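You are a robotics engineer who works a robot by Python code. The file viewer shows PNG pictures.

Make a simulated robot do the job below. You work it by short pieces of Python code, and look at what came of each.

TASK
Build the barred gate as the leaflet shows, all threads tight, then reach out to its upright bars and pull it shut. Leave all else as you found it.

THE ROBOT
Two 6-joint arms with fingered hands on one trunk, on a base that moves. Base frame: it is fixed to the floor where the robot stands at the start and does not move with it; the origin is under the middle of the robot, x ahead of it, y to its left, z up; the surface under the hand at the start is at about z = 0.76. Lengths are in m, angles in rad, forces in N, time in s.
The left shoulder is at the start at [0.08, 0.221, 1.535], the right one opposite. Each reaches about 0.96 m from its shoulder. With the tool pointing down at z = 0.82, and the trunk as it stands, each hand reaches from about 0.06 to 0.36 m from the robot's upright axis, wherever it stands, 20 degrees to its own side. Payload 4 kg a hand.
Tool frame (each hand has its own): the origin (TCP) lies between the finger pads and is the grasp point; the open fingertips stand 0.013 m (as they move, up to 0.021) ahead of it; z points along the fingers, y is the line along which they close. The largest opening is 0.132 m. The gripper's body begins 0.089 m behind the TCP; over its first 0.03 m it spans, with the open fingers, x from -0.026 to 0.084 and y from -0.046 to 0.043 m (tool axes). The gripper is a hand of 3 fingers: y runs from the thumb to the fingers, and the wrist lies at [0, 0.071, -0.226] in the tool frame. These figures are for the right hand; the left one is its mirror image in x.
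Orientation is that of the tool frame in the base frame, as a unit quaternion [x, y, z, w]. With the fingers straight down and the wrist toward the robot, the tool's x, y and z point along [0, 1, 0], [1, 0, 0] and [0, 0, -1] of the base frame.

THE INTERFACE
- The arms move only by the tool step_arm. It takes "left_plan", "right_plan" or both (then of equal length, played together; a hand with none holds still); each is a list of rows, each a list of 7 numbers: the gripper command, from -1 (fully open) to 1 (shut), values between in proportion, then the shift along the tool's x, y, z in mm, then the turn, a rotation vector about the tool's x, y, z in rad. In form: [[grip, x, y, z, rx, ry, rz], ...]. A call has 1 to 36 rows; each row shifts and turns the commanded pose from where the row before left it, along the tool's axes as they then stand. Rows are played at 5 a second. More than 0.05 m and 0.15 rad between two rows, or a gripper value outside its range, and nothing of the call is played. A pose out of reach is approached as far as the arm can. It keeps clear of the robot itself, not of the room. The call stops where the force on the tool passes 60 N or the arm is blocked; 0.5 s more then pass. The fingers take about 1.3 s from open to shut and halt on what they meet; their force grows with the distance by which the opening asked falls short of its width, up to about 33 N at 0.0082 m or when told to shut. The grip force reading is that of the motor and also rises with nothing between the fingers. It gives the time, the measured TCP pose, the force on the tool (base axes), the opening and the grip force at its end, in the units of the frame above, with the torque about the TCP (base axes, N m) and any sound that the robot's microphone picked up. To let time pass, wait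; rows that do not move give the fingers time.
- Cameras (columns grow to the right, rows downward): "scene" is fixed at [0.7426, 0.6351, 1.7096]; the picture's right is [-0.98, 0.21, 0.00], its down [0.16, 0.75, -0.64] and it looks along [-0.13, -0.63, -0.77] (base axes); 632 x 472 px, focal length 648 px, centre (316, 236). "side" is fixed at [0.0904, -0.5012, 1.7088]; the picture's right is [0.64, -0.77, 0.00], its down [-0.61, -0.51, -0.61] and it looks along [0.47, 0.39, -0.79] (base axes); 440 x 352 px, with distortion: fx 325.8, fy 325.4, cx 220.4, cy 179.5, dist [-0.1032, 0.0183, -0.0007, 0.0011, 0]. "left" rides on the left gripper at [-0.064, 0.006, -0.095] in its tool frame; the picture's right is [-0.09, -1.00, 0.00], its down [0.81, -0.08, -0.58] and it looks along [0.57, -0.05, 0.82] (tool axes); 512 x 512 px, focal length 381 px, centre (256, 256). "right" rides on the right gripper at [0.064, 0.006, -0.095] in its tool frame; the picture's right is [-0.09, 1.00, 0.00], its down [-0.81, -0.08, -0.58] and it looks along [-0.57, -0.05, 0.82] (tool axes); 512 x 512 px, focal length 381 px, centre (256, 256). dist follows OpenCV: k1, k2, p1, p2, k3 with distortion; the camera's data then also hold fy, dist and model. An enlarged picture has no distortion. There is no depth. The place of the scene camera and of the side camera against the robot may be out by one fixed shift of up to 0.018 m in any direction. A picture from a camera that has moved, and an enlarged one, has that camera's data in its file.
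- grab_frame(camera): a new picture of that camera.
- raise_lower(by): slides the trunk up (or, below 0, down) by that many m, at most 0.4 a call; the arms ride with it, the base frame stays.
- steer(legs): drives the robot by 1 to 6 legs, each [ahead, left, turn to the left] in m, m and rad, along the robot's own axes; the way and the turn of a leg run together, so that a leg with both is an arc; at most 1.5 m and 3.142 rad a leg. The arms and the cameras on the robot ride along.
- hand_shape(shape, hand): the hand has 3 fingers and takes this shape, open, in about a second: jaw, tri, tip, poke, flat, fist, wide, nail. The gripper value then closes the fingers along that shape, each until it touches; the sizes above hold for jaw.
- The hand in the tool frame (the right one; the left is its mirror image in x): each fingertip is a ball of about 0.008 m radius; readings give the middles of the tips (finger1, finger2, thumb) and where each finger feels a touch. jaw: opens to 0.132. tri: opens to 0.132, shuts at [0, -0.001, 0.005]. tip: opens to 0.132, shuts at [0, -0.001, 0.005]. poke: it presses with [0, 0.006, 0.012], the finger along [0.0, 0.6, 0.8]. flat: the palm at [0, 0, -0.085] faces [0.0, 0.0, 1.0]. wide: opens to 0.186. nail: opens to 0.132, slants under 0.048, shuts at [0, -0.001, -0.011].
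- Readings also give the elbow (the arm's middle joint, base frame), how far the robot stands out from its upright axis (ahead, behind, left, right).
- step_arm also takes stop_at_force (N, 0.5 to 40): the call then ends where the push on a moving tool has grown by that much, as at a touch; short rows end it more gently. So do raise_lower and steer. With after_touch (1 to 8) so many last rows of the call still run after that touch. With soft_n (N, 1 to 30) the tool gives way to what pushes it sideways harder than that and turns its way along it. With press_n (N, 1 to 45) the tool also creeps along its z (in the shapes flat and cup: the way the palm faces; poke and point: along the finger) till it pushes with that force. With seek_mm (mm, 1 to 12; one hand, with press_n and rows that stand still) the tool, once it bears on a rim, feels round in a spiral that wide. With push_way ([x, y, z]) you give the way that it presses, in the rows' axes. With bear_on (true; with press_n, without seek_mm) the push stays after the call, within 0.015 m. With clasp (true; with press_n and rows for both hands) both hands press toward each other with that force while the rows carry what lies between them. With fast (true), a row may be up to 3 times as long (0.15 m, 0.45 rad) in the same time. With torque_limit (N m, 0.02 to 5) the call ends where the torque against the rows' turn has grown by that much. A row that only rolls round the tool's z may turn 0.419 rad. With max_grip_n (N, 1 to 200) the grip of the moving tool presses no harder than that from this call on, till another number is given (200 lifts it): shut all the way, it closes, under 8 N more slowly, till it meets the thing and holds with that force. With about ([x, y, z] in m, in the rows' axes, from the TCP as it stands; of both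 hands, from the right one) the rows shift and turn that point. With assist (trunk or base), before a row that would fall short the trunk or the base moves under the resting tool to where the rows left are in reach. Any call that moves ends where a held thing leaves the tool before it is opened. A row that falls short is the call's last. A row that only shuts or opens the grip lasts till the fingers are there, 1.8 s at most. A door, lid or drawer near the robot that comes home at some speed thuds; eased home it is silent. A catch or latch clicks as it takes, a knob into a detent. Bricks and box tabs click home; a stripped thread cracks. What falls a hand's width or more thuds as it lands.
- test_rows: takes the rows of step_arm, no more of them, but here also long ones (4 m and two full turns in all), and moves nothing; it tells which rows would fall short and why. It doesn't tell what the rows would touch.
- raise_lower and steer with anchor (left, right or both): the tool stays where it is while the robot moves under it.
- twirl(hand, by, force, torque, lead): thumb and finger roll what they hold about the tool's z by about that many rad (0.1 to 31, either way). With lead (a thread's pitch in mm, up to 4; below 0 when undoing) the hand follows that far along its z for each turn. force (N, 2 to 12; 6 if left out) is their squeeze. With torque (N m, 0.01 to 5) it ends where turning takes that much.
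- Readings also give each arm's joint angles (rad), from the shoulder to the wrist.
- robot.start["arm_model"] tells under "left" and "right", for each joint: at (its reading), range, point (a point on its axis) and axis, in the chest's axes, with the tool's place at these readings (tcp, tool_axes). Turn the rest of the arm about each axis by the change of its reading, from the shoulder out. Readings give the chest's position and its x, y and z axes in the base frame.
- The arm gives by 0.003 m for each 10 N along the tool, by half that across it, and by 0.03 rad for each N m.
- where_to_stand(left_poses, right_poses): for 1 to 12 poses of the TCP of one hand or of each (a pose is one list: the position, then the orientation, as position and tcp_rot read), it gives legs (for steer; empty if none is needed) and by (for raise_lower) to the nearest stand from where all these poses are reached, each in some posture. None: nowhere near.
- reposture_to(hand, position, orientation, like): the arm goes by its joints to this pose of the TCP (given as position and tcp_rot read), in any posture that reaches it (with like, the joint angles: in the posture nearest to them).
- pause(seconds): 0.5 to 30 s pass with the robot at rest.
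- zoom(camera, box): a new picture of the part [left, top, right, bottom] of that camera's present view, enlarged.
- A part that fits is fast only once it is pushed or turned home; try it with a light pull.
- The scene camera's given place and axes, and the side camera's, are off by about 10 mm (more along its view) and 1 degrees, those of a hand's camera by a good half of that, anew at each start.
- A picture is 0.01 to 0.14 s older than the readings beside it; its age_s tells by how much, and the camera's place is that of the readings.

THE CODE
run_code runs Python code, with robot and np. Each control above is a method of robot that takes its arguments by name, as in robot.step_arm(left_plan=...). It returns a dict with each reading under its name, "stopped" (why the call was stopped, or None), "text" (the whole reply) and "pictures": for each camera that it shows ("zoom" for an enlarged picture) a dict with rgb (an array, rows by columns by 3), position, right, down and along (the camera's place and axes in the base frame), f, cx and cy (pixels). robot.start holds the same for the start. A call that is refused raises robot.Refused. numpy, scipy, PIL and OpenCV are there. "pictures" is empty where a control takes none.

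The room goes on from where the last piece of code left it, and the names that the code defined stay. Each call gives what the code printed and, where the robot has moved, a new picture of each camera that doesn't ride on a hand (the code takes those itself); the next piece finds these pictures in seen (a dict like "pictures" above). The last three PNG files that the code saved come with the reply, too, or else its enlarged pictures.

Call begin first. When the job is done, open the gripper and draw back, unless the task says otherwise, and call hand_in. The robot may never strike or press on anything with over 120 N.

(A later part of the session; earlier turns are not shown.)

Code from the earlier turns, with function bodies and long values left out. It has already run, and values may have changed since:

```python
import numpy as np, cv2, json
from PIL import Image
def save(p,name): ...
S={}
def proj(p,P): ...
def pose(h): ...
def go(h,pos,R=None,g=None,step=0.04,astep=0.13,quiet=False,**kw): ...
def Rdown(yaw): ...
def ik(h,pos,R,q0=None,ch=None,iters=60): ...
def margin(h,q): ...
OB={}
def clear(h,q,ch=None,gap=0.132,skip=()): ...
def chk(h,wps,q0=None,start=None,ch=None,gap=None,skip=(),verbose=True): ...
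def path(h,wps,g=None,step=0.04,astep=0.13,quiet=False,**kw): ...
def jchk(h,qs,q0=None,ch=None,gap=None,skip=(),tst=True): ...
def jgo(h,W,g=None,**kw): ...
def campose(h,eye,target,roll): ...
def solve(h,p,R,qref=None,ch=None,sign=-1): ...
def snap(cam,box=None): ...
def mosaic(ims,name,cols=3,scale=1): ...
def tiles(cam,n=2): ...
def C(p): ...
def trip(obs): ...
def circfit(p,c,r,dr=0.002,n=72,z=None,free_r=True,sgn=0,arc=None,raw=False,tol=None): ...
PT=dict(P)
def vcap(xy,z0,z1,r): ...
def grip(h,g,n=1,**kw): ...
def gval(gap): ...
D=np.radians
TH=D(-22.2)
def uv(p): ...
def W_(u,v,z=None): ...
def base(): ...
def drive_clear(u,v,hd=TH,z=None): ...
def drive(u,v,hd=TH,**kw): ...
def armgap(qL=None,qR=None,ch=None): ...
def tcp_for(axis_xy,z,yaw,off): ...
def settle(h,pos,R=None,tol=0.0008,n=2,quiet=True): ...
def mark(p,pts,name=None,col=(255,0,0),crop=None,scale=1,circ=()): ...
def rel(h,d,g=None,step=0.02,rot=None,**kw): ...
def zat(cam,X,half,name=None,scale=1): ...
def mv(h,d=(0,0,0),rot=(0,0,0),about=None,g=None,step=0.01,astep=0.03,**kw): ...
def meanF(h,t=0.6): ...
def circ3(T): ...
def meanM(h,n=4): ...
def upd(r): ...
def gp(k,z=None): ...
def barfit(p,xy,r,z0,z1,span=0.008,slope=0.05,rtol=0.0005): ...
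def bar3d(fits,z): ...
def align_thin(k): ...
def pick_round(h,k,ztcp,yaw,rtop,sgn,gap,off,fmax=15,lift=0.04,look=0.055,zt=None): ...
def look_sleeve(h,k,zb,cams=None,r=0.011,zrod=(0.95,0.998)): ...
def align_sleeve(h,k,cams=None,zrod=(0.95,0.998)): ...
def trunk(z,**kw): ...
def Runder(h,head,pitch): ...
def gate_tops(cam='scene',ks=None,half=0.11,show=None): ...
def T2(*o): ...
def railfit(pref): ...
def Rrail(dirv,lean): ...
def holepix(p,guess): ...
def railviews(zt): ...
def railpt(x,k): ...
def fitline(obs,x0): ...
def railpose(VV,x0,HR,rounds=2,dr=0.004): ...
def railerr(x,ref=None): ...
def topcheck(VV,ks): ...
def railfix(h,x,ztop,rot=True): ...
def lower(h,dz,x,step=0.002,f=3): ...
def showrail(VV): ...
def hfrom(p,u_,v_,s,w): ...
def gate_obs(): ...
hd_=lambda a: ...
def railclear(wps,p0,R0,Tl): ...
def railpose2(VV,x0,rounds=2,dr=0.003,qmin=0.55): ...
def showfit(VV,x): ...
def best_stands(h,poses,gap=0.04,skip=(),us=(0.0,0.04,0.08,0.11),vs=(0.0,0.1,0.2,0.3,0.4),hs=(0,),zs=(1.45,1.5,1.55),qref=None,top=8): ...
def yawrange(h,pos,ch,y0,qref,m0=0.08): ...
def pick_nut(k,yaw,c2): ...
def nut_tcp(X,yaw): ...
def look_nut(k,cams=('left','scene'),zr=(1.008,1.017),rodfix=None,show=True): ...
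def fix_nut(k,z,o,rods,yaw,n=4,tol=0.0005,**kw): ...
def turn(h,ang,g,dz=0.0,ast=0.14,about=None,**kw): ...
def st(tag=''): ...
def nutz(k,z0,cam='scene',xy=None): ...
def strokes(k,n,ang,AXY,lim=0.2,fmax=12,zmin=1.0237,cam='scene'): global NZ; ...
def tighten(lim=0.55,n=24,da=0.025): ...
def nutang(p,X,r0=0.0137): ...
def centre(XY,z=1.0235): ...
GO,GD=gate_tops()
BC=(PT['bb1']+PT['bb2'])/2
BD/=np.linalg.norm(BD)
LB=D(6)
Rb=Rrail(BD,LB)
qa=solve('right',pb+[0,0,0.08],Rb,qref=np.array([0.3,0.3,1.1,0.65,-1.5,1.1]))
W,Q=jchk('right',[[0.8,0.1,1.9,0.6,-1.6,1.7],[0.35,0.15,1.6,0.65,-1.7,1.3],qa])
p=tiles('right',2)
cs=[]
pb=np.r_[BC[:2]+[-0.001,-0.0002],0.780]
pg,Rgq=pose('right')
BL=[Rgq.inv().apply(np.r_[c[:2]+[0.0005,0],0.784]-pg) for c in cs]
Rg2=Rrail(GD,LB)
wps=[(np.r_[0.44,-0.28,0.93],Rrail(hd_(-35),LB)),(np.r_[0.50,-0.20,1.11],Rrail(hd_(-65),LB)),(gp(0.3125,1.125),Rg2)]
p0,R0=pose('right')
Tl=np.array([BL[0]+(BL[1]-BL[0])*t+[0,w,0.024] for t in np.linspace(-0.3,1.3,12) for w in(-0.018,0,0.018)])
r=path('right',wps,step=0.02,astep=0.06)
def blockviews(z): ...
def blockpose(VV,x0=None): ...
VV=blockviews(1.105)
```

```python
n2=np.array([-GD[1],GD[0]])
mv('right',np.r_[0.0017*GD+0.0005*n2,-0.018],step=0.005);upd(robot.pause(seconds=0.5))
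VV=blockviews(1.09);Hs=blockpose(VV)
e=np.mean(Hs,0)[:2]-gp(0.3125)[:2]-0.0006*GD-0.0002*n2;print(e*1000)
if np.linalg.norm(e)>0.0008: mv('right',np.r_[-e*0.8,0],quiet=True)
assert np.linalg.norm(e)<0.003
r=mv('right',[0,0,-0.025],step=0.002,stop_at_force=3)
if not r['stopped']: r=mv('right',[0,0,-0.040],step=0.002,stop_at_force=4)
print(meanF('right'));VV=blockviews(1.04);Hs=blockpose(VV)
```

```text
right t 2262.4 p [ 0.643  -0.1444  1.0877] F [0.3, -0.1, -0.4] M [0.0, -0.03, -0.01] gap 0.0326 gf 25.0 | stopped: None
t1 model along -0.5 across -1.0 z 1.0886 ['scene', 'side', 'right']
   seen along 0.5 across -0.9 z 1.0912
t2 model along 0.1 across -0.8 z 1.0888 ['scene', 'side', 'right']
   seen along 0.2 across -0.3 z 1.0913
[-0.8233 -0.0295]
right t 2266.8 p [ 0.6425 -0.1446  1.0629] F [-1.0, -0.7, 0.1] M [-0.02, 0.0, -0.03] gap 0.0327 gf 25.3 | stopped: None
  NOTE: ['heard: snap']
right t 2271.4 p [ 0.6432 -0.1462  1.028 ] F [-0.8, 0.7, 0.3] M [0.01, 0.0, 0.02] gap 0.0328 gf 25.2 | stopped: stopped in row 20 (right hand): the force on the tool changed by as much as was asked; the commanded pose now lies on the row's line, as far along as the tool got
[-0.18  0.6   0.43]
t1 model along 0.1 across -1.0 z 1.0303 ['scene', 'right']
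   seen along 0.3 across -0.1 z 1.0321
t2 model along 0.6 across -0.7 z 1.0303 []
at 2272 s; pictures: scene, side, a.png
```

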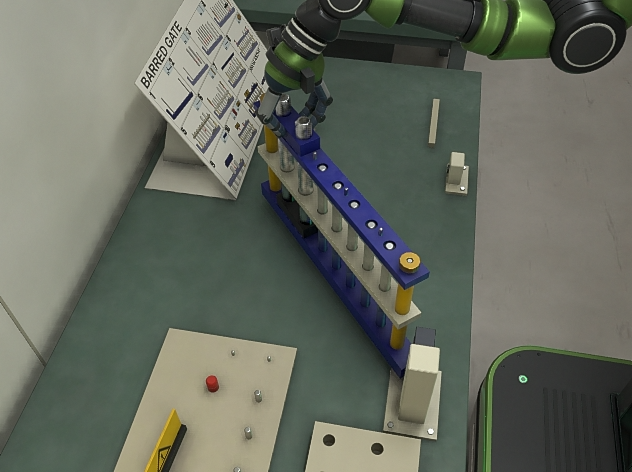

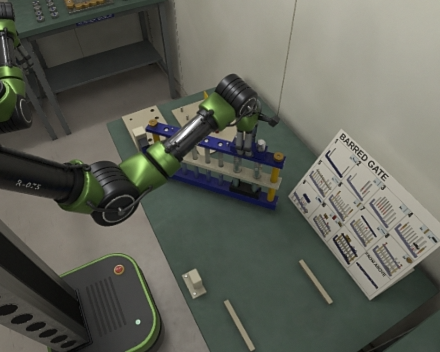

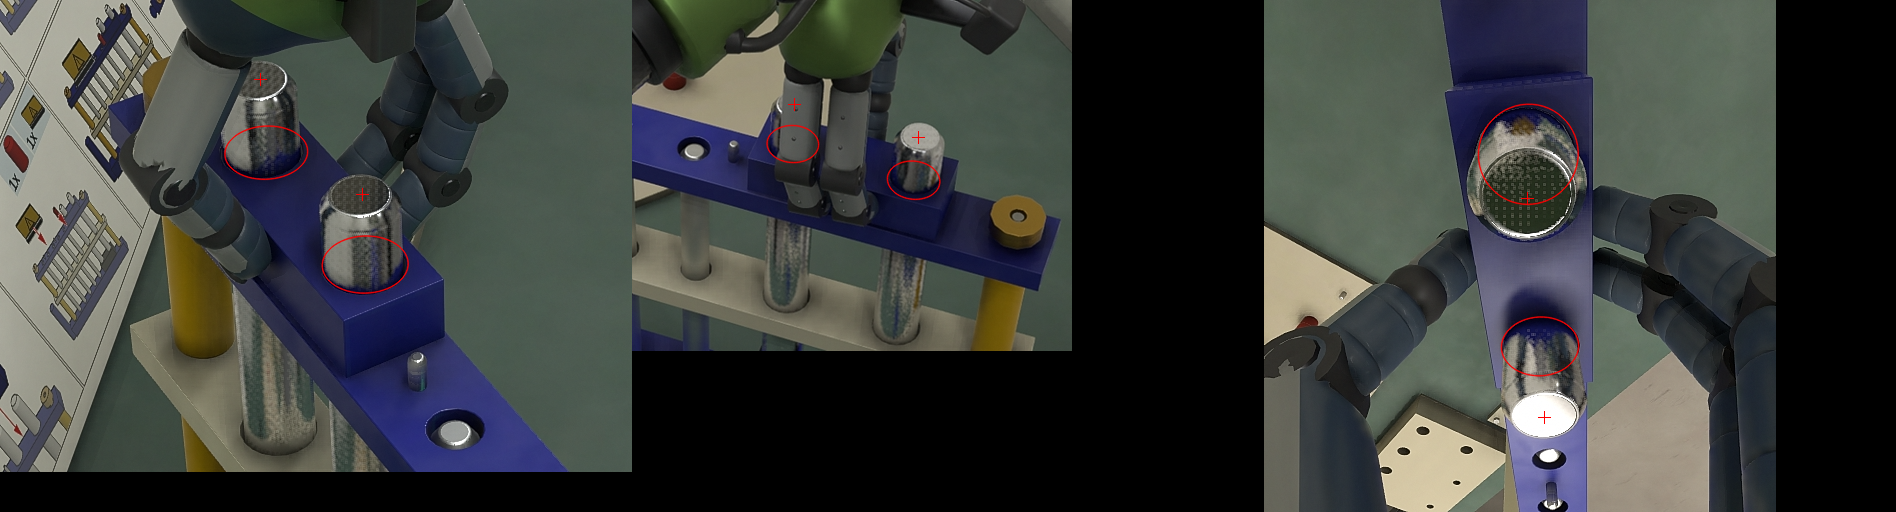

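```python
r=mv('right',[0,0,-0.004],step=0.0007,stop_at_force=6);print(meanF('right'))
grip('right',gval(0.054),n=3,quiet=True)
r=mv('right',[0,0,0.085],step=0.012,stop_at_force=5)
GO,GD=gate_tops();gate_obs();OB['nutA']=vcap(gp('rodA'),1.01,1.015,0.015);OB['gbb']=(gp('t1',1.015),gp('t2',1.015),0.022)
r=path('right',[(W_(0.47,-0.05,1.13),Rdown(D(-160)))],step=0.03,quiet=True)
W,Q=jchk('right',[[1.6,-0.03,2.2,0.49,-1.6,2.56]]);r=jgo('right',W,quiet=True)
mosaic([zat('scene',gp(0.3,1.02),0.08),zat('side',gp(0.3,1.02),0.09),zat('scene',PT['red'],0.04),zat('side',PT['red'],0.04)],'a.png',2)
```

```text
right t 2273.8 p [ 0.6432 -0.1461  1.0281] F [-1.2, 0.5, 0.0] M [0.03, 0.05, 0.0] gap 0.0325 gf 25.1 | stopped: stopped in row 6 (right hand): the force on the tool changed by as much as was asked; the commanded pose now lies on the row's line, as far along as the tool got
[-0.48  0.61  0.16]
right t 2279.9 p [ 0.6438 -0.1472  1.1131] F [-0.3, -0.5, -0.9] M [-0.02, -0.05, 0.02] gap 0.0539 gf 0.1 | stopped: None
gate [0.5429 0.1512] -70.96721348570297 n 5 res [-0.2  0.2  0.1  0.2 -0.1  0.1  0.1 -0.2  0.1 -0.3]
rows 16 clear (0.219, 'th-gt2', 0) min|q5| 1.6 end [-0.0721 -0.4222  1.063 ]
every row is in reach
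at 2286 s; pictures: scene, side, a.png
```

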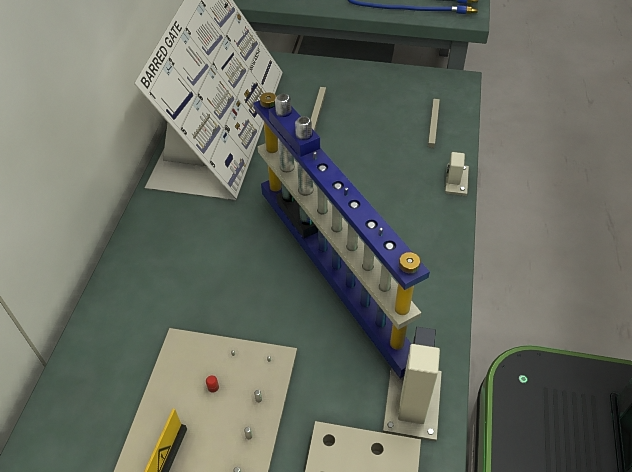

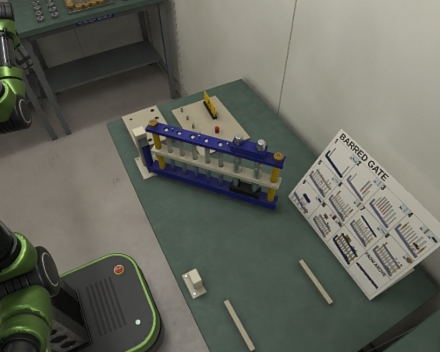

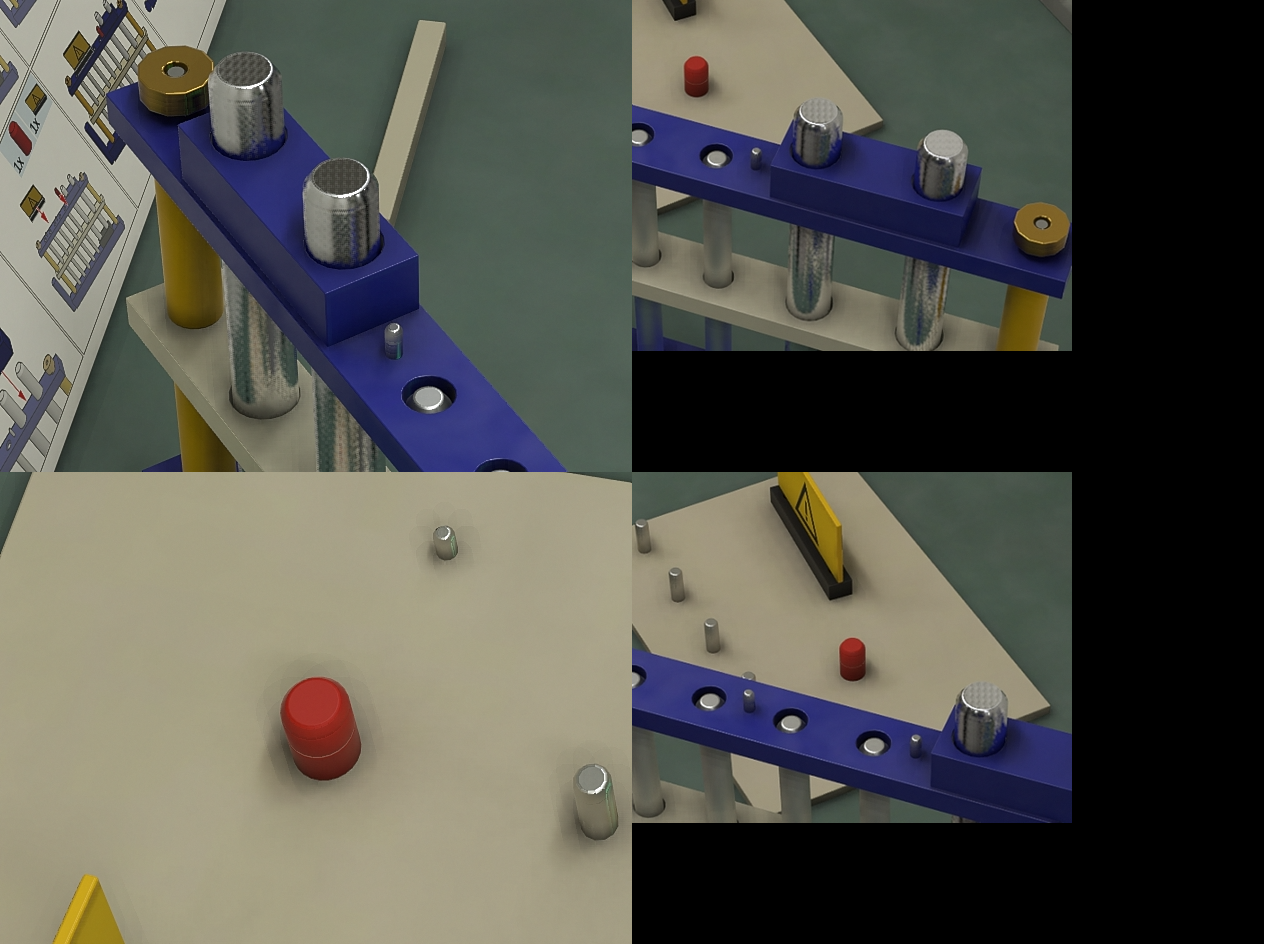

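```python
n2=np.array([-GD[1],GD[0]])
def sa(X):return np.round([(X[:2]-GO)@GD*1000,(X[:2]-GO)@n2*1000,X[2]*1000],1)
PIN={}
for nm,s in(('p1',0.0675),('p2',0.1575),('p3',0.2485)):
    fits=[];ims=[]
    for cam in('scene','side'):
        z=zat(cam,gp(s,1.013),0.03);f=barfit(z,gp(s),0.003,1.0085,1.015,span=0.004,slope=0.002,rtol=0.0004);fits.append(f);ims.append(z)
        print(nm,cam,round(f['off']*1000,2),round(f['r']*2000,2),round(f['snr'],1))
    o,_=bar3d(fits,1.012);X=gp(s,1.02)+np.r_[o,0];print(nm,sa(X));PIN[nm]=X
mosaic([mark(z,[X*[1,1,0]+[0,0,zz] for zz in(1.007,1.02)]+[gp(0.262,1.031)+np.r_[n2*w,0] for w in(-0.0177,0.0177)]) for z in ims],'a.png',2)
print(drive_clear(0.11,0.3,TH,1.465));trunk(1.465);drive(0.11,0.3)
YN=D(-172)
q1=solve('left',np.r_[PT['red'][:2],0.97],Rdown(YN),qref=np.array([-0.2,0.3,1.5,-0.5,-1.3,-2.3]));print(q1)
W,Q=jchk('left',[[0.6,0.2,2.0,-0.5,-1.5,-2.3],[0.0,0.35,1.8,-0.5,-1.5,-2.3],q1])
o=chk('left',[(tcp_for(PT['red'],0.79,YN,0.004),Rdown(YN))],q0=q1,start=W[-1],gap=0.03,skip=('table',))
```

```text
p1 scene -0.3 6.0 9.2
p1 side 0.4 6.0 4.5
p1 [  67.1   -0.  1020. ]
p2 scene -0.1 6.0 6.3
p2 side -0.0 6.0 5.5
p2 [ 157.6   -0.2 1020. ]
p3 scene -0.3 6.0 6.6
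p3 side 0.7 6.0 3.3
p3 [ 247.7    0.1 1020. ]
(0.199, 'upper-post', 'left')
chest [0.0439, 0.1853, 1.4641] None
base [ 0.2123  0.2395 -0.393 ] [0.1061 0.302 ] stopped None
[-0.2201  0.301   1.6067 -0.4637 -1.3813 -2.4258]
rows 25 clear (0.075, 'elbow-nutB', 24) min|q5| 1.38 end [0.8365 0.1445 0.97  ]
every row is in reach
  err 0.0000 margin 0.60 jump 0.08 minq5 0.90 clear (0.027, 'th-sign') q [-0.21  0.33  1.03 -0.59 -0.9  -2.13]
at 2289 s; pictures: scene, side, a.png
```

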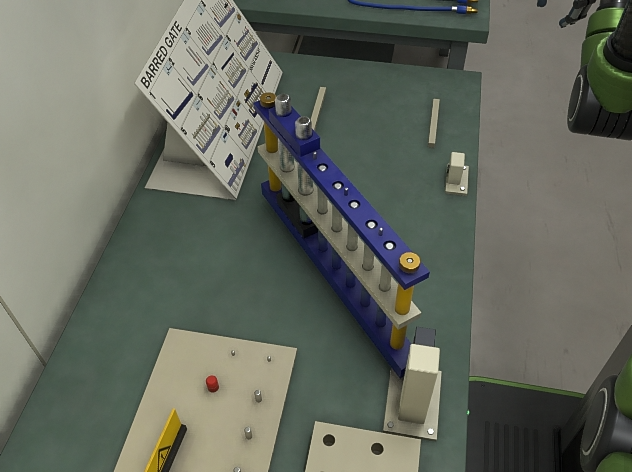

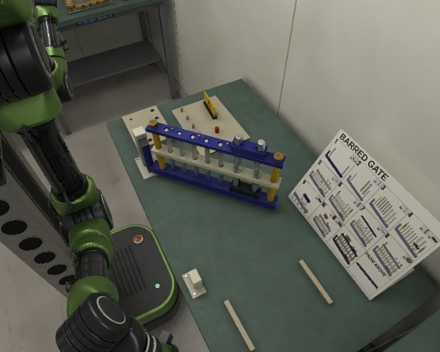

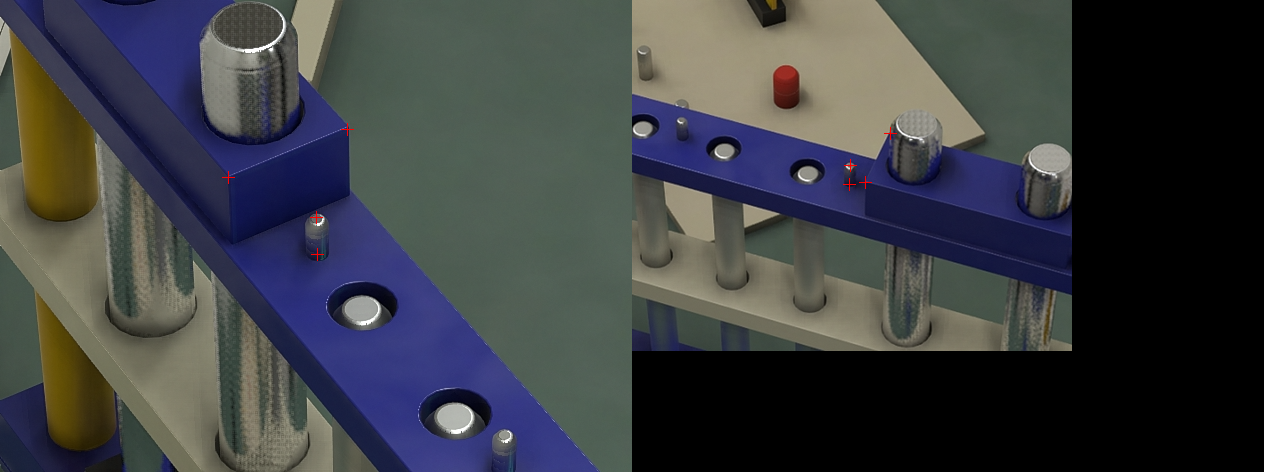

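```python
r=jgo('left',W,g=gval(0.028))
tp=tcp_for(PT['red'],0.79,YN,0.005)
go('left',tp+[0,0,0.05],Rdown(YN),step=0.02,quiet=True);settle('left',tp+[0,0,0.05],Rdown(YN));upd(robot.pause(seconds=0.5))
ims=[];fits=[]
for cam in('left','side','scene'):
    z=zat(cam,PT['red']-[0,0,0.01],0.025);f=barfit(z,PT['red'],0.0078,0.770,0.784,span=0.004,slope=0.002,rtol=0.001);print(cam,f['off']*1000,f['r']*2000,f['snr']);fits.append(f)
    ims.append(mark(z,[PT['red'],PT['red']*[1,1,0]+[0,0,0.767]]))
mosaic(ims,'a.png');print(S['left_fingertips'])
```

```text
left t 2295.0 p [0.8349 0.1455 0.9752] F [-0.9, -0.5, 0.0] M [0.03, 0.02, 0.0] gap 0.0272 gf 0.0 | stopped: None
   err mm [-1.562   0.9904  5.2072] ang 0.0066
settled err [-1.7  1.8 -2. ] [0.0026 0.003  0.0061]
left 0.09999999999999246 17.599999999999977 5.120306329436934
side -0.10000000000000676 17.399999999999977 8.061084933755732
scene 0.1999999999999927 17.599999999999977 5.24324936159018
[[-0.0123, 0.0217, 0.0052], [0.0117, 0.0217, 0.0052], [0.0005, -0.0233, 0.0037]]
at 2299 s; pictures: scene, side, a.png
```

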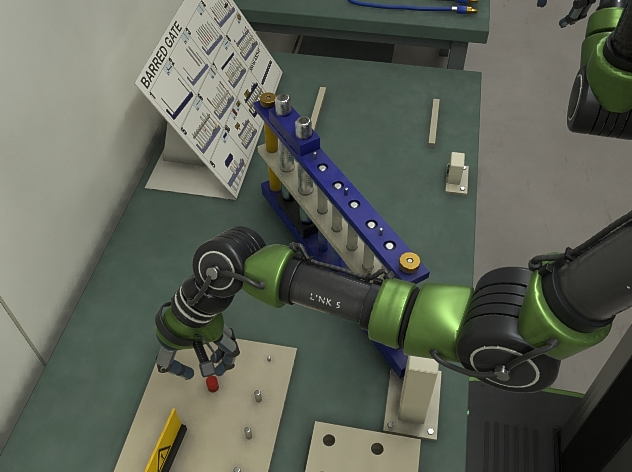

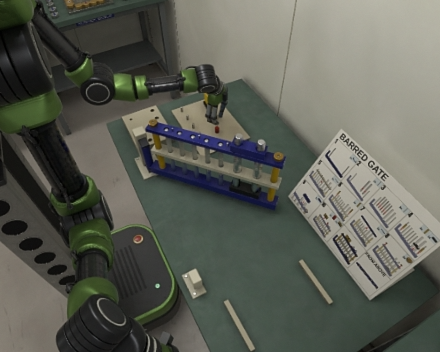

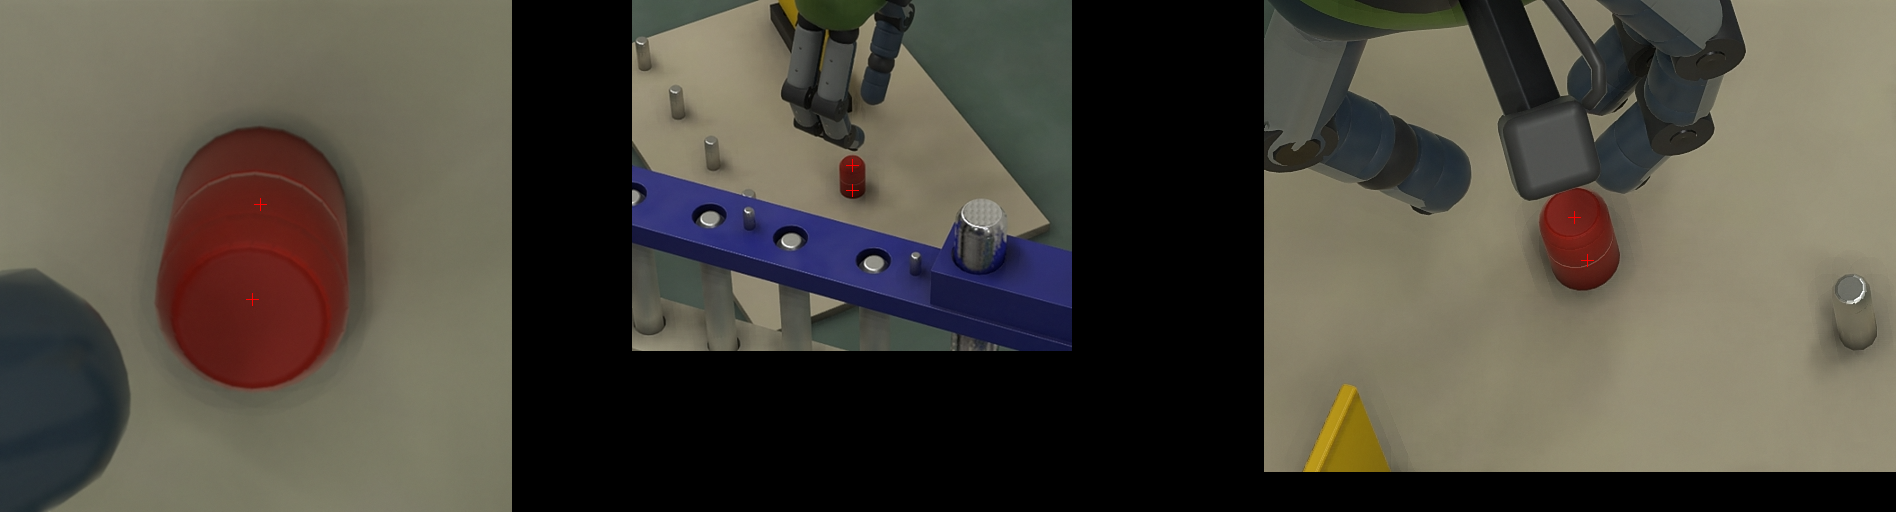

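```python
zl=zat('left',PT['red']-[0,0,0.01],0.025);zs=zat('scene',PT['red']-[0,0,0.01],0.025);zd=zat('side',PT['red']-[0,0,0.01],0.025)
T=trip([(zl,252,317),(zs,310,209),(zd,220,162)]);print(T);T=T[0] if isinstance(T,tuple) else T
PT['red']=T.copy()
ztcp=T[2]+0.0015-0.008+0.005;print(ztcp)
tp=tcp_for(T,ztcp,YN,0.004)
r=go('left',tp+[0,0,0.018],Rdown(YN),step=0.008,stop_at_force=3,quiet=True);assert not r['stopped']
settle('left',tp+[0,0,0.018],Rdown(YN),n=3)
r=go('left',tp,Rdown(YN),step=0.003,stop_at_force=3);assert not r['stopped']
settle('left',tp,Rdown(YN),tol=0.001,n=3)
mosaic([zat('left',T,0.04),zat('side',T,0.04),zat('scene',T,0.04)],'a.png')
```

```text
(array([0.8362, 0.1443, 0.7944]), [0.4, 0.4, 0.1])
0.7928537567733358
settled err [0.3 0.5 0.8] [-0.0041 -0.0017  0.0005]
left t 2304.5 p [0.8384 0.1439 0.794 ] F [0.6, 0.8, 0.2] M [0.0, -0.03, -0.03] gap 0.0272 gf 0.1 | stopped: None
   err mm [-1.8014 -0.9564  1.1462] ang 0.0124
settled err [ 0.4 -0.4 -0.7] [ 0.0011  0.0043 -0.0052]
at 2306 s; pictures: scene, side, a.png
```

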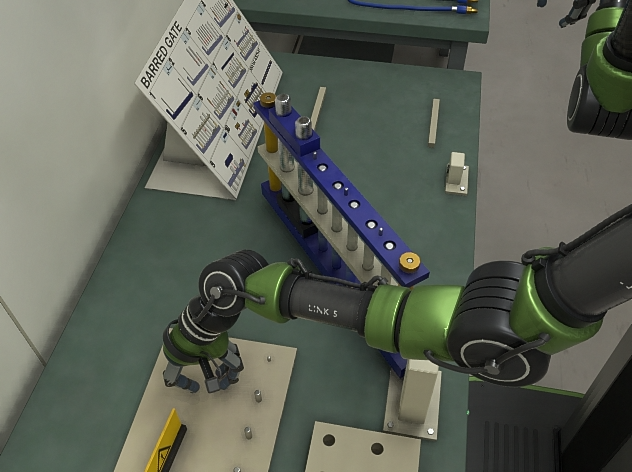

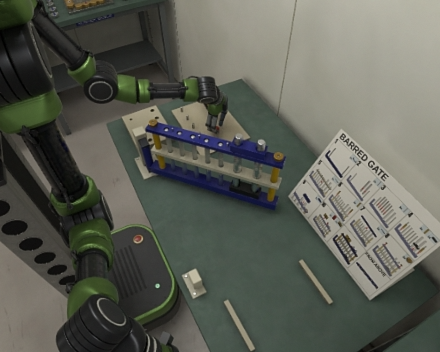

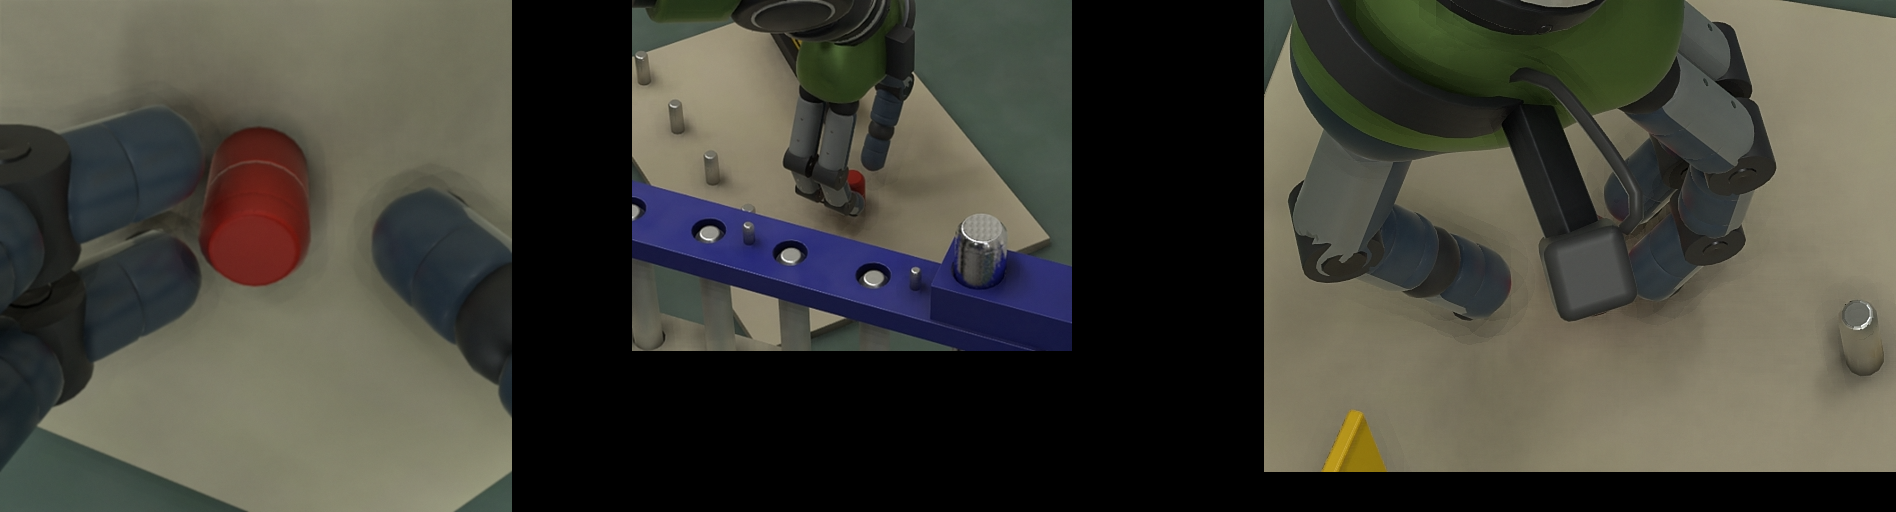

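```python
p,R=pose('left');print(R.inv().apply(T-p)*1000)
mv('left',R.apply([0,0.0014,0]),quiet=True);upd(robot.pause(seconds=0.5))
p,R=pose('left');print(R.inv().apply(T-p)*1000)
grip('left',gval(0.018),n=2,quiet=True);print(S['left_fingertips'],S['left_touch']);a=zat('left',T,0.03)
grip('left',1,n=5,max_grip_n=7);print(S['left_fingertips'],S['left_touch']);b=zat('left',T,0.03)
grip('left',1,n=2,max_grip_n=14);print(S['left_touch'],circ3(S['left_touch']) if len(S['left_touch'])==3 else '')
mosaic([a,b,zat('left',T,0.03)],'a.png')
```

```text
[-0.3895  4.3561 -2.1351]
[ 1.9284  2.1447 -1.6482]
[[-0.0116, 0.0152, 0.0048], [0.0125, 0.0152, 0.0056], [0.0007, -0.0151, 0.0042]] [None, [0.0074, 0.0096, 0.0063], None]
left t 2310.9 p [0.8385 0.1455 0.7921] F [0.0, -0.1, 0.0] M [-0.02, -0.03, 0.0] gap 0.01 gf 6.1 | stopped: None
[[-0.0124, 0.013, 0.0051], [0.0127, 0.0137, 0.0046], [0.0002, -0.0116, 0.004]] [[-0.0057, 0.0105, 0.0045], [0.0069, 0.0096, 0.0046], [0.0006, -0.0069, 0.0041]]
left t 2311.6 p [0.8385 0.1455 0.792 ] F [0.6, 0.3, 0.2] M [0.0, 0.04, 0.0] gap 0.0095 gf 12.9 | stopped: None
[[-0.0073, 0.009, 0.0052], [0.0072, 0.0109, 0.0053], [-0.0001, -0.0045, 0.0041]] (array([0.0007, 0.0046]), np.float64(0.009103806411757957))
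at 2312 s; pictures: scene, side, a.png
```

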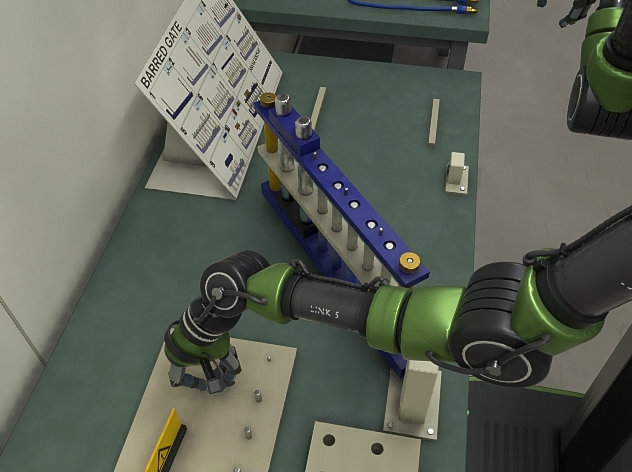

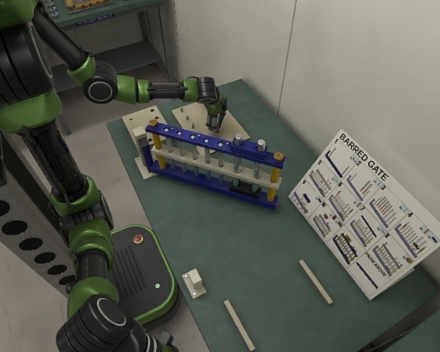

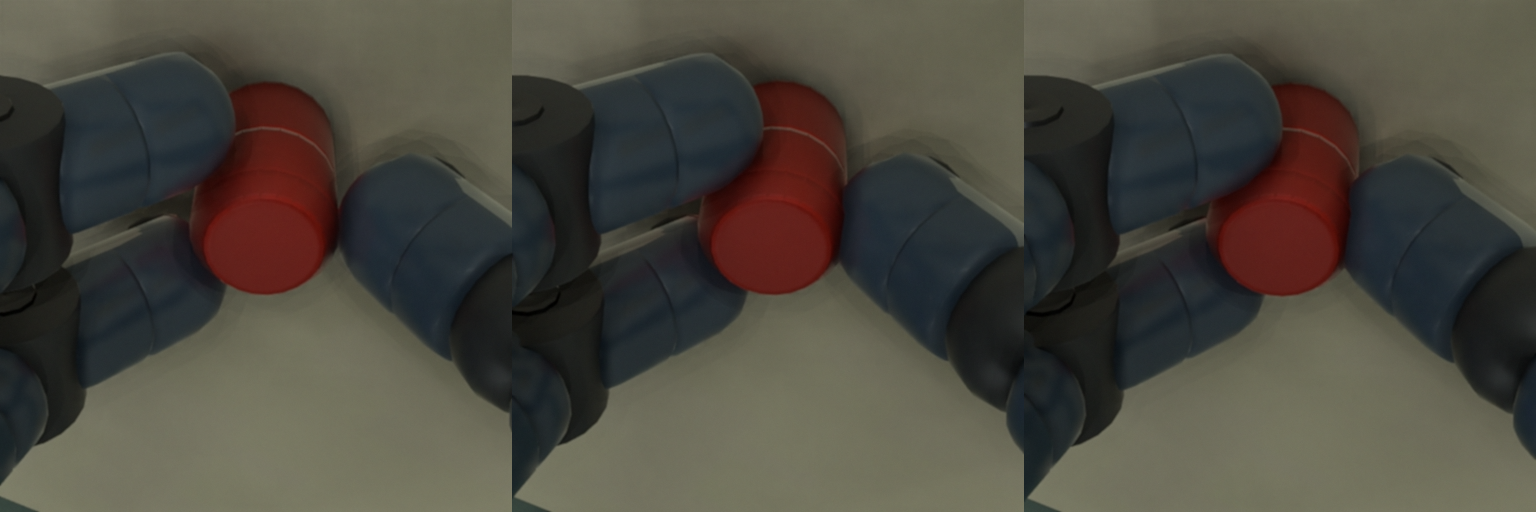

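```python
r=rel('left',[0,0,0.04],step=0.004,stop_at_force=8);print(meanF('left'),S['left_touch'],S['left_fingertips'])
a=zat('left',pose('left')[0]-[0,0,0.01],0.03);b=zat('side',PT['red']+[0,0,0.02],0.04)
wps=[(np.r_[pose('left')[0][:2],0.95],Rdown(YN)),(np.r_[0.82,0.12,1.02],Rdown(D(-180)))]
o=chk('left',wps);r=path('left',wps,step=0.025)
mosaic([a,b,zat('left',pose('left')[0]-[0,0,0.01],0.03)],'a.png')
YC=D(-184)
res=best_stands('left',[(gp(0.2475,z),Rdown(YC)) for z in(1.12,1.035)],gap=0.02,skip=('top','gbb','gh5'),us=(-0.04,0.0,0.05,0.1),vs=(0.1,0.2,0.3),zs=(1.5,1.54,1.575),qref=np.array([-0.4,0.3,1.6,-0.4,-1.3,-2.5]))
```

```text
left t 2314.1 p [0.8378 0.1445 0.8322] F [-0.7, 0.5, 0.5] M [-0.03, 0.0, -0.01] gap 0.0095 gf 12.9 | stopped: None
[-0.07 -0.11  0.04] [[-0.0069, 0.0091, 0.0048], [0.0066, 0.0096, 0.0049], [0.0002, -0.0051, 0.0047]] [[-0.0117, 0.0125, 0.0049], [0.0121, 0.013, 0.0051], [0.0, -0.0107, 0.0034]]
  err 0.0000 margin 0.60 jump 0.06 minq5 1.07 clear (0.047, 'th-sign') q [-0.21  0.29  1.56 -0.46 -1.32 -2.41]
  err 0.0000 margin 0.43 jump 0.05 minq5 1.36 clear (0.072, 'elbow-nutB') q [-0.26  0.33  1.72 -0.4  -1.47 -2.57]
left t 2316.9 p [0.8189 0.1209 1.0181] F [-0.4, -0.9, -0.3] M [0.03, -0.01, 0.02] gap 0.0085 gf 12.7 | stopped: None
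   err mm [-1.1  0.9 -1.9] ang 0.0095
   (0.11, (-0.04, 0.1, 0, 1.5), 0.41, (0.009, 'th-gt1'), array([-0.35,  0.53,  1.6 , -0.41, -1.55, -2.59]), array([-0.35,  0.45,  1.46, -0.42, -1.35, -2.5 ]))
   (0.11, (-0.04, 0.1, 0, 1.54), 0.45, (0.009, 'th-gt1'), array([-0.35,  0.49,  1.54, -0.41, -1.46, -2.55]), array([-0.35,  0.43,  1.38, -0.43, -1.26, -2.46]))
   (0.11, (-0.04, 0.1, 0, 1.575), 0.49, (0.009, 'th-gt1'), array([-0.35,  0.46,  1.48, -0.42, -1.38, -2.51]), array([-0.35,  0.42,  1.29, -0.45, -1.17, -2.41]))
   (0.11, (-0.04, 0.2, 0, 1.5), 0.47, (0.009, 'th-gt1'), array([-0.51,  0.64,  1.41, -0.49, -1.54, -2.42]), array([-0.51,  0.57,  1.26, -0.51, -1.36, -2.32]))
   (0.11, (-0.04, 0.2, 0, 1.54), 0.55, (0.009, 'th-gt1'), array([-0.51,  0.6 ,  1.35, -0.5 , -1.45, -2.38]), array([-0.51,  0.56,  1.17, -0.52, -1.26, -2.27]))
   (0.11, (-0.04, 0.2, 0, 1.575), 0.63, (0.009, 'th-gt1'), array([-0.51,  0.58,  1.29, -0.5 , -1.38, -2.34]), array([-0.51,  0.56,  1.07, -0.54, -1.17, -2.21]))
   (0.11, (-0.04, 0.3, 0, 1.5), 0.52, (0.009, 'th-gt1'), array([-0.65,  0.8 ,  1.11, -0.56, -1.49, -2.25]), array([-0.65,  0.76,  0.93, -0.58, -1.3 , -2.13]))
   (0.11, (-0.04, 0.3, 0, 1.54), np.float64(0.5), (0.009, 'th-gt1'), array([-0.65,  0.77,  1.04, -0.57, -1.4 , -2.19]), array([-0.65,  0.77,  0.8 , -0.6 , -1.2 , -2.05]))
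at 2317 s; pictures: scene, side, a.png
```

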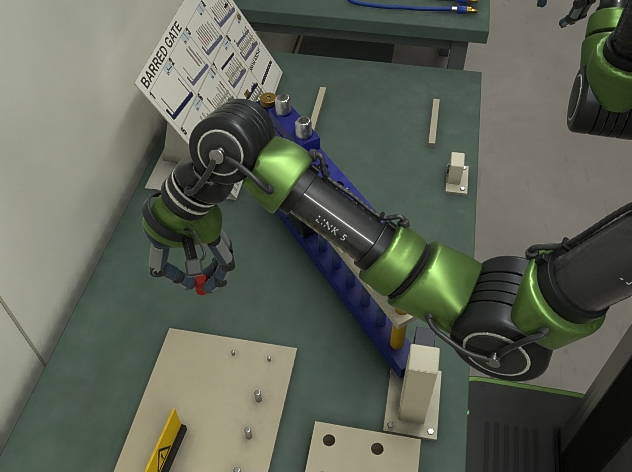

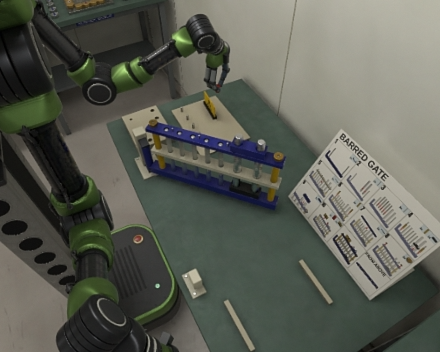

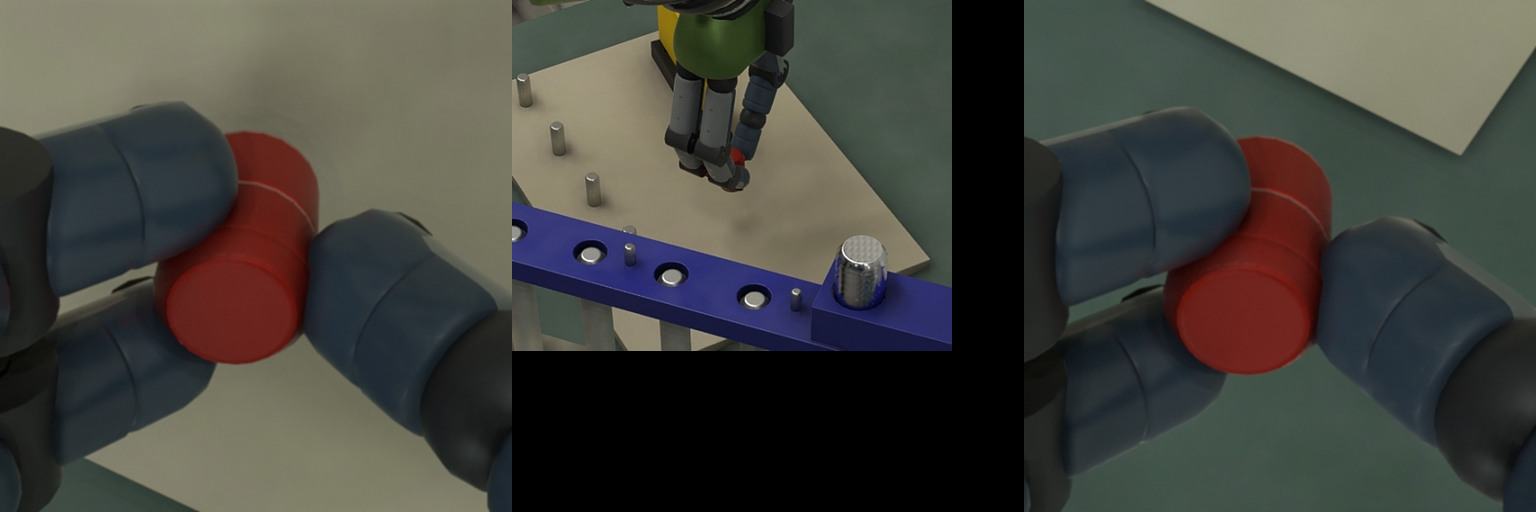

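```python
grip('left',1,n=1,max_grip_n=9)
trunk(1.57);print(drive_clear(0.0,0.2));drive(0.0,0.2)
COFF=np.array([0.0005,0.003,0])
def cap_tcp(X,yaw):return np.array(X)-Rdown(yaw).apply(COFF)
wpsL=[(cap_tcp(gp(0.22,1.125),YC),Rdown(YC)),(cap_tcp(gp(0.2475,1.075),YC),Rdown(YC)),(cap_tcp(gp(0.2475,1.034),YC),Rdown(YC))]
oL=chk('left',wpsL,skip=('top','gbb','gh5'))
def findview(h,tg,azs,dist,dz,qL=None,seeds=None,top=6):
    out=[]
    for az in azs:
      eye=tg+np.r_[dist*hd_(az),dz]
      for roll in np.arange(-np.pi,np.pi,np.pi/8):
        p_,R_=campose(h,eye,tg,roll)
        for seed in seeds or([0,0,1.5,0.6,-1.2,1.0],[0,0,1.5,0.8,-1.2,-1.3],[0,0,1.5,-0.6,-1.2,0]):
            q,e=ik(h,p_,R_,np.array(seed))
            if e<1e-3 and q[4]<-0.35 and q[1]>-0.33:
                c=clear(h,q,None,0.04);ag=min(armgap(x,q) for x in qL) if qL else 1;sc=min(margin(h,q),c[0]*8,ag*6,q[2]-0.3)
                out.append((round(sc,2),az,round(roll,2),np.round(q,2),c,ag,p_,R_));break
    out.sort(key=lambda r:-r[0])
    for r in out[:top]:print(r[:6],np.round(r[6],3))
    return out
vw=findview('right',gp(0.2475,1.02),(-175,-160,-145),0.24,0.012,[x[4] for x in oL])
```

```text
left t 2317.6 p [0.8191 0.1211 1.0179] F [0.1, 0.1, -0.7] M [0.02, -0.04, 0.01] gap 0.0098 gf 9.2 | stopped: None
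chest [0.2155, 0.2357, 1.5695] None
(0.128, 'f-top', 'left')
base [ 0.0765  0.1875 -0.396 ] [-0.      0.2025] stopped None
  err 0.0000 margin 0.46 jump 0.04 minq5 1.48 clear (0.064, 'f-gt1') q [-0.51  0.42  1.58 -0.5  -1.5  -2.39]
  err 0.0000 margin 0.55 jump 0.07 minq5 1.36 clear (0.011, 'f-gt1') q [-0.53  0.46  1.37 -0.52 -1.36 -2.3 ]
  err 0.0000 margin 0.68 jump 0.04 minq5 1.26 clear (0.007, 'f-gt1') q [-0.53  0.45  1.26 -0.53 -1.26 -2.24]
(0.41, -160, np.float64(-3.14), array([-0.13, -0.32,  1.88, -0.35, -0.46, -1.71]), (0.089, 'th-gbb'), 0.069) [ 0.506 -0.126  1.024]
(0.39, -175, np.float64(-0.39), array([ 0.19,  0.08,  0.8 ,  1.67, -1.58, -1.42]), (0.053, 'fore-catch'), 0.065) [ 0.499 -0.093  1.028]
(0.37, -175, np.float64(-2.75), array([-0.25, -0.33,  1.93, -0.4 , -0.81, -1.21]), (0.088, 'f-top'), 0.061) [ 0.498 -0.093  1.024]
(0.37, -160, np.float64(-2.75), array([ 0.02, -0.23,  1.86,  0.17, -0.76, -1.96]), (0.09, 'th-gbb'), 0.061) [ 0.505 -0.125  1.024]
(0.37, -145, np.float64(-2.75), array([ 0.17, -0.07,  1.7 ,  0.54, -0.92, -2.47]), (0.079, 'th-gbb'), 0.061) [ 0.52  -0.154  1.024]
(0.36, -175, np.float64(2.36), array([-0.71, -0.28,  1.59, -1.87, -1.12, -0.7 ]), (0.082, 'f-top'), 0.06) [ 0.499 -0.095  1.025]
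at 2321 s; pictures: scene, side
```

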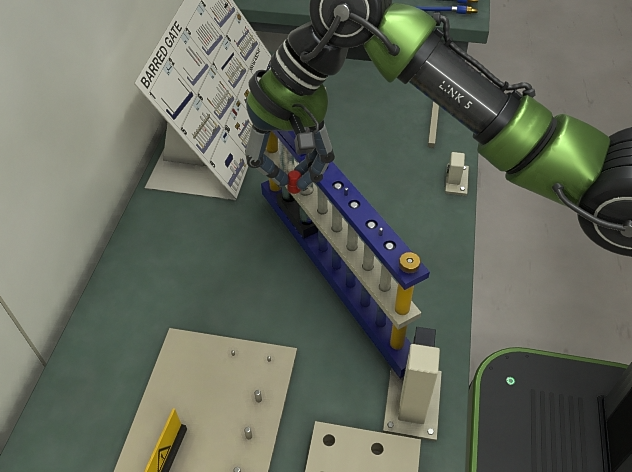

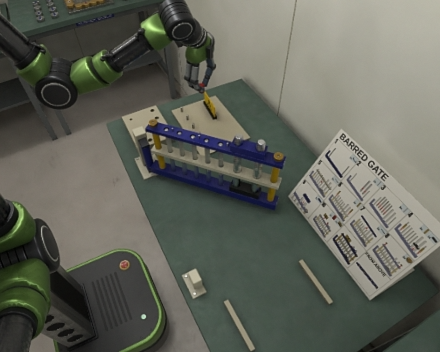

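```python
qv=vw[3][3];qv=ik('right',vw[3][6],vw[3][7],qv)[0]
W,Q=jchk('right',[[1.3,0.0,2.1,0.4,-1.3,-1.96],[0.6,-0.1,2.0,0.3,-0.95,-1.96],qv]);print(min(armgap(None,q) for q in Q),min(w[0][2] for w in W))
r=jgo('right',W,g=gval(0.09));upd(robot.pause(seconds=0.5))
p=tiles('right',2);Image.fromarray(p['rgb'][::-1,::-1]).save('a.png')
```

```text
rows 69 clear (0.089, 'th-gbb', 68) min|q5| 0.76 end [ 0.5054 -0.125   1.0243]
every row is in reach
0.202 1.0242510717978748
right t 2336.3 p [ 0.5099 -0.1245  1.0221] F [-0.3, 0.6, 0.5] M [-0.02, -0.02, 0.01] gap 0.0892 gf 0.0 | stopped: None
   err mm [ 4.5271  0.5147 -2.1511] ang 0.0065
at 2337 s; pictures: scene, side, a.png
```

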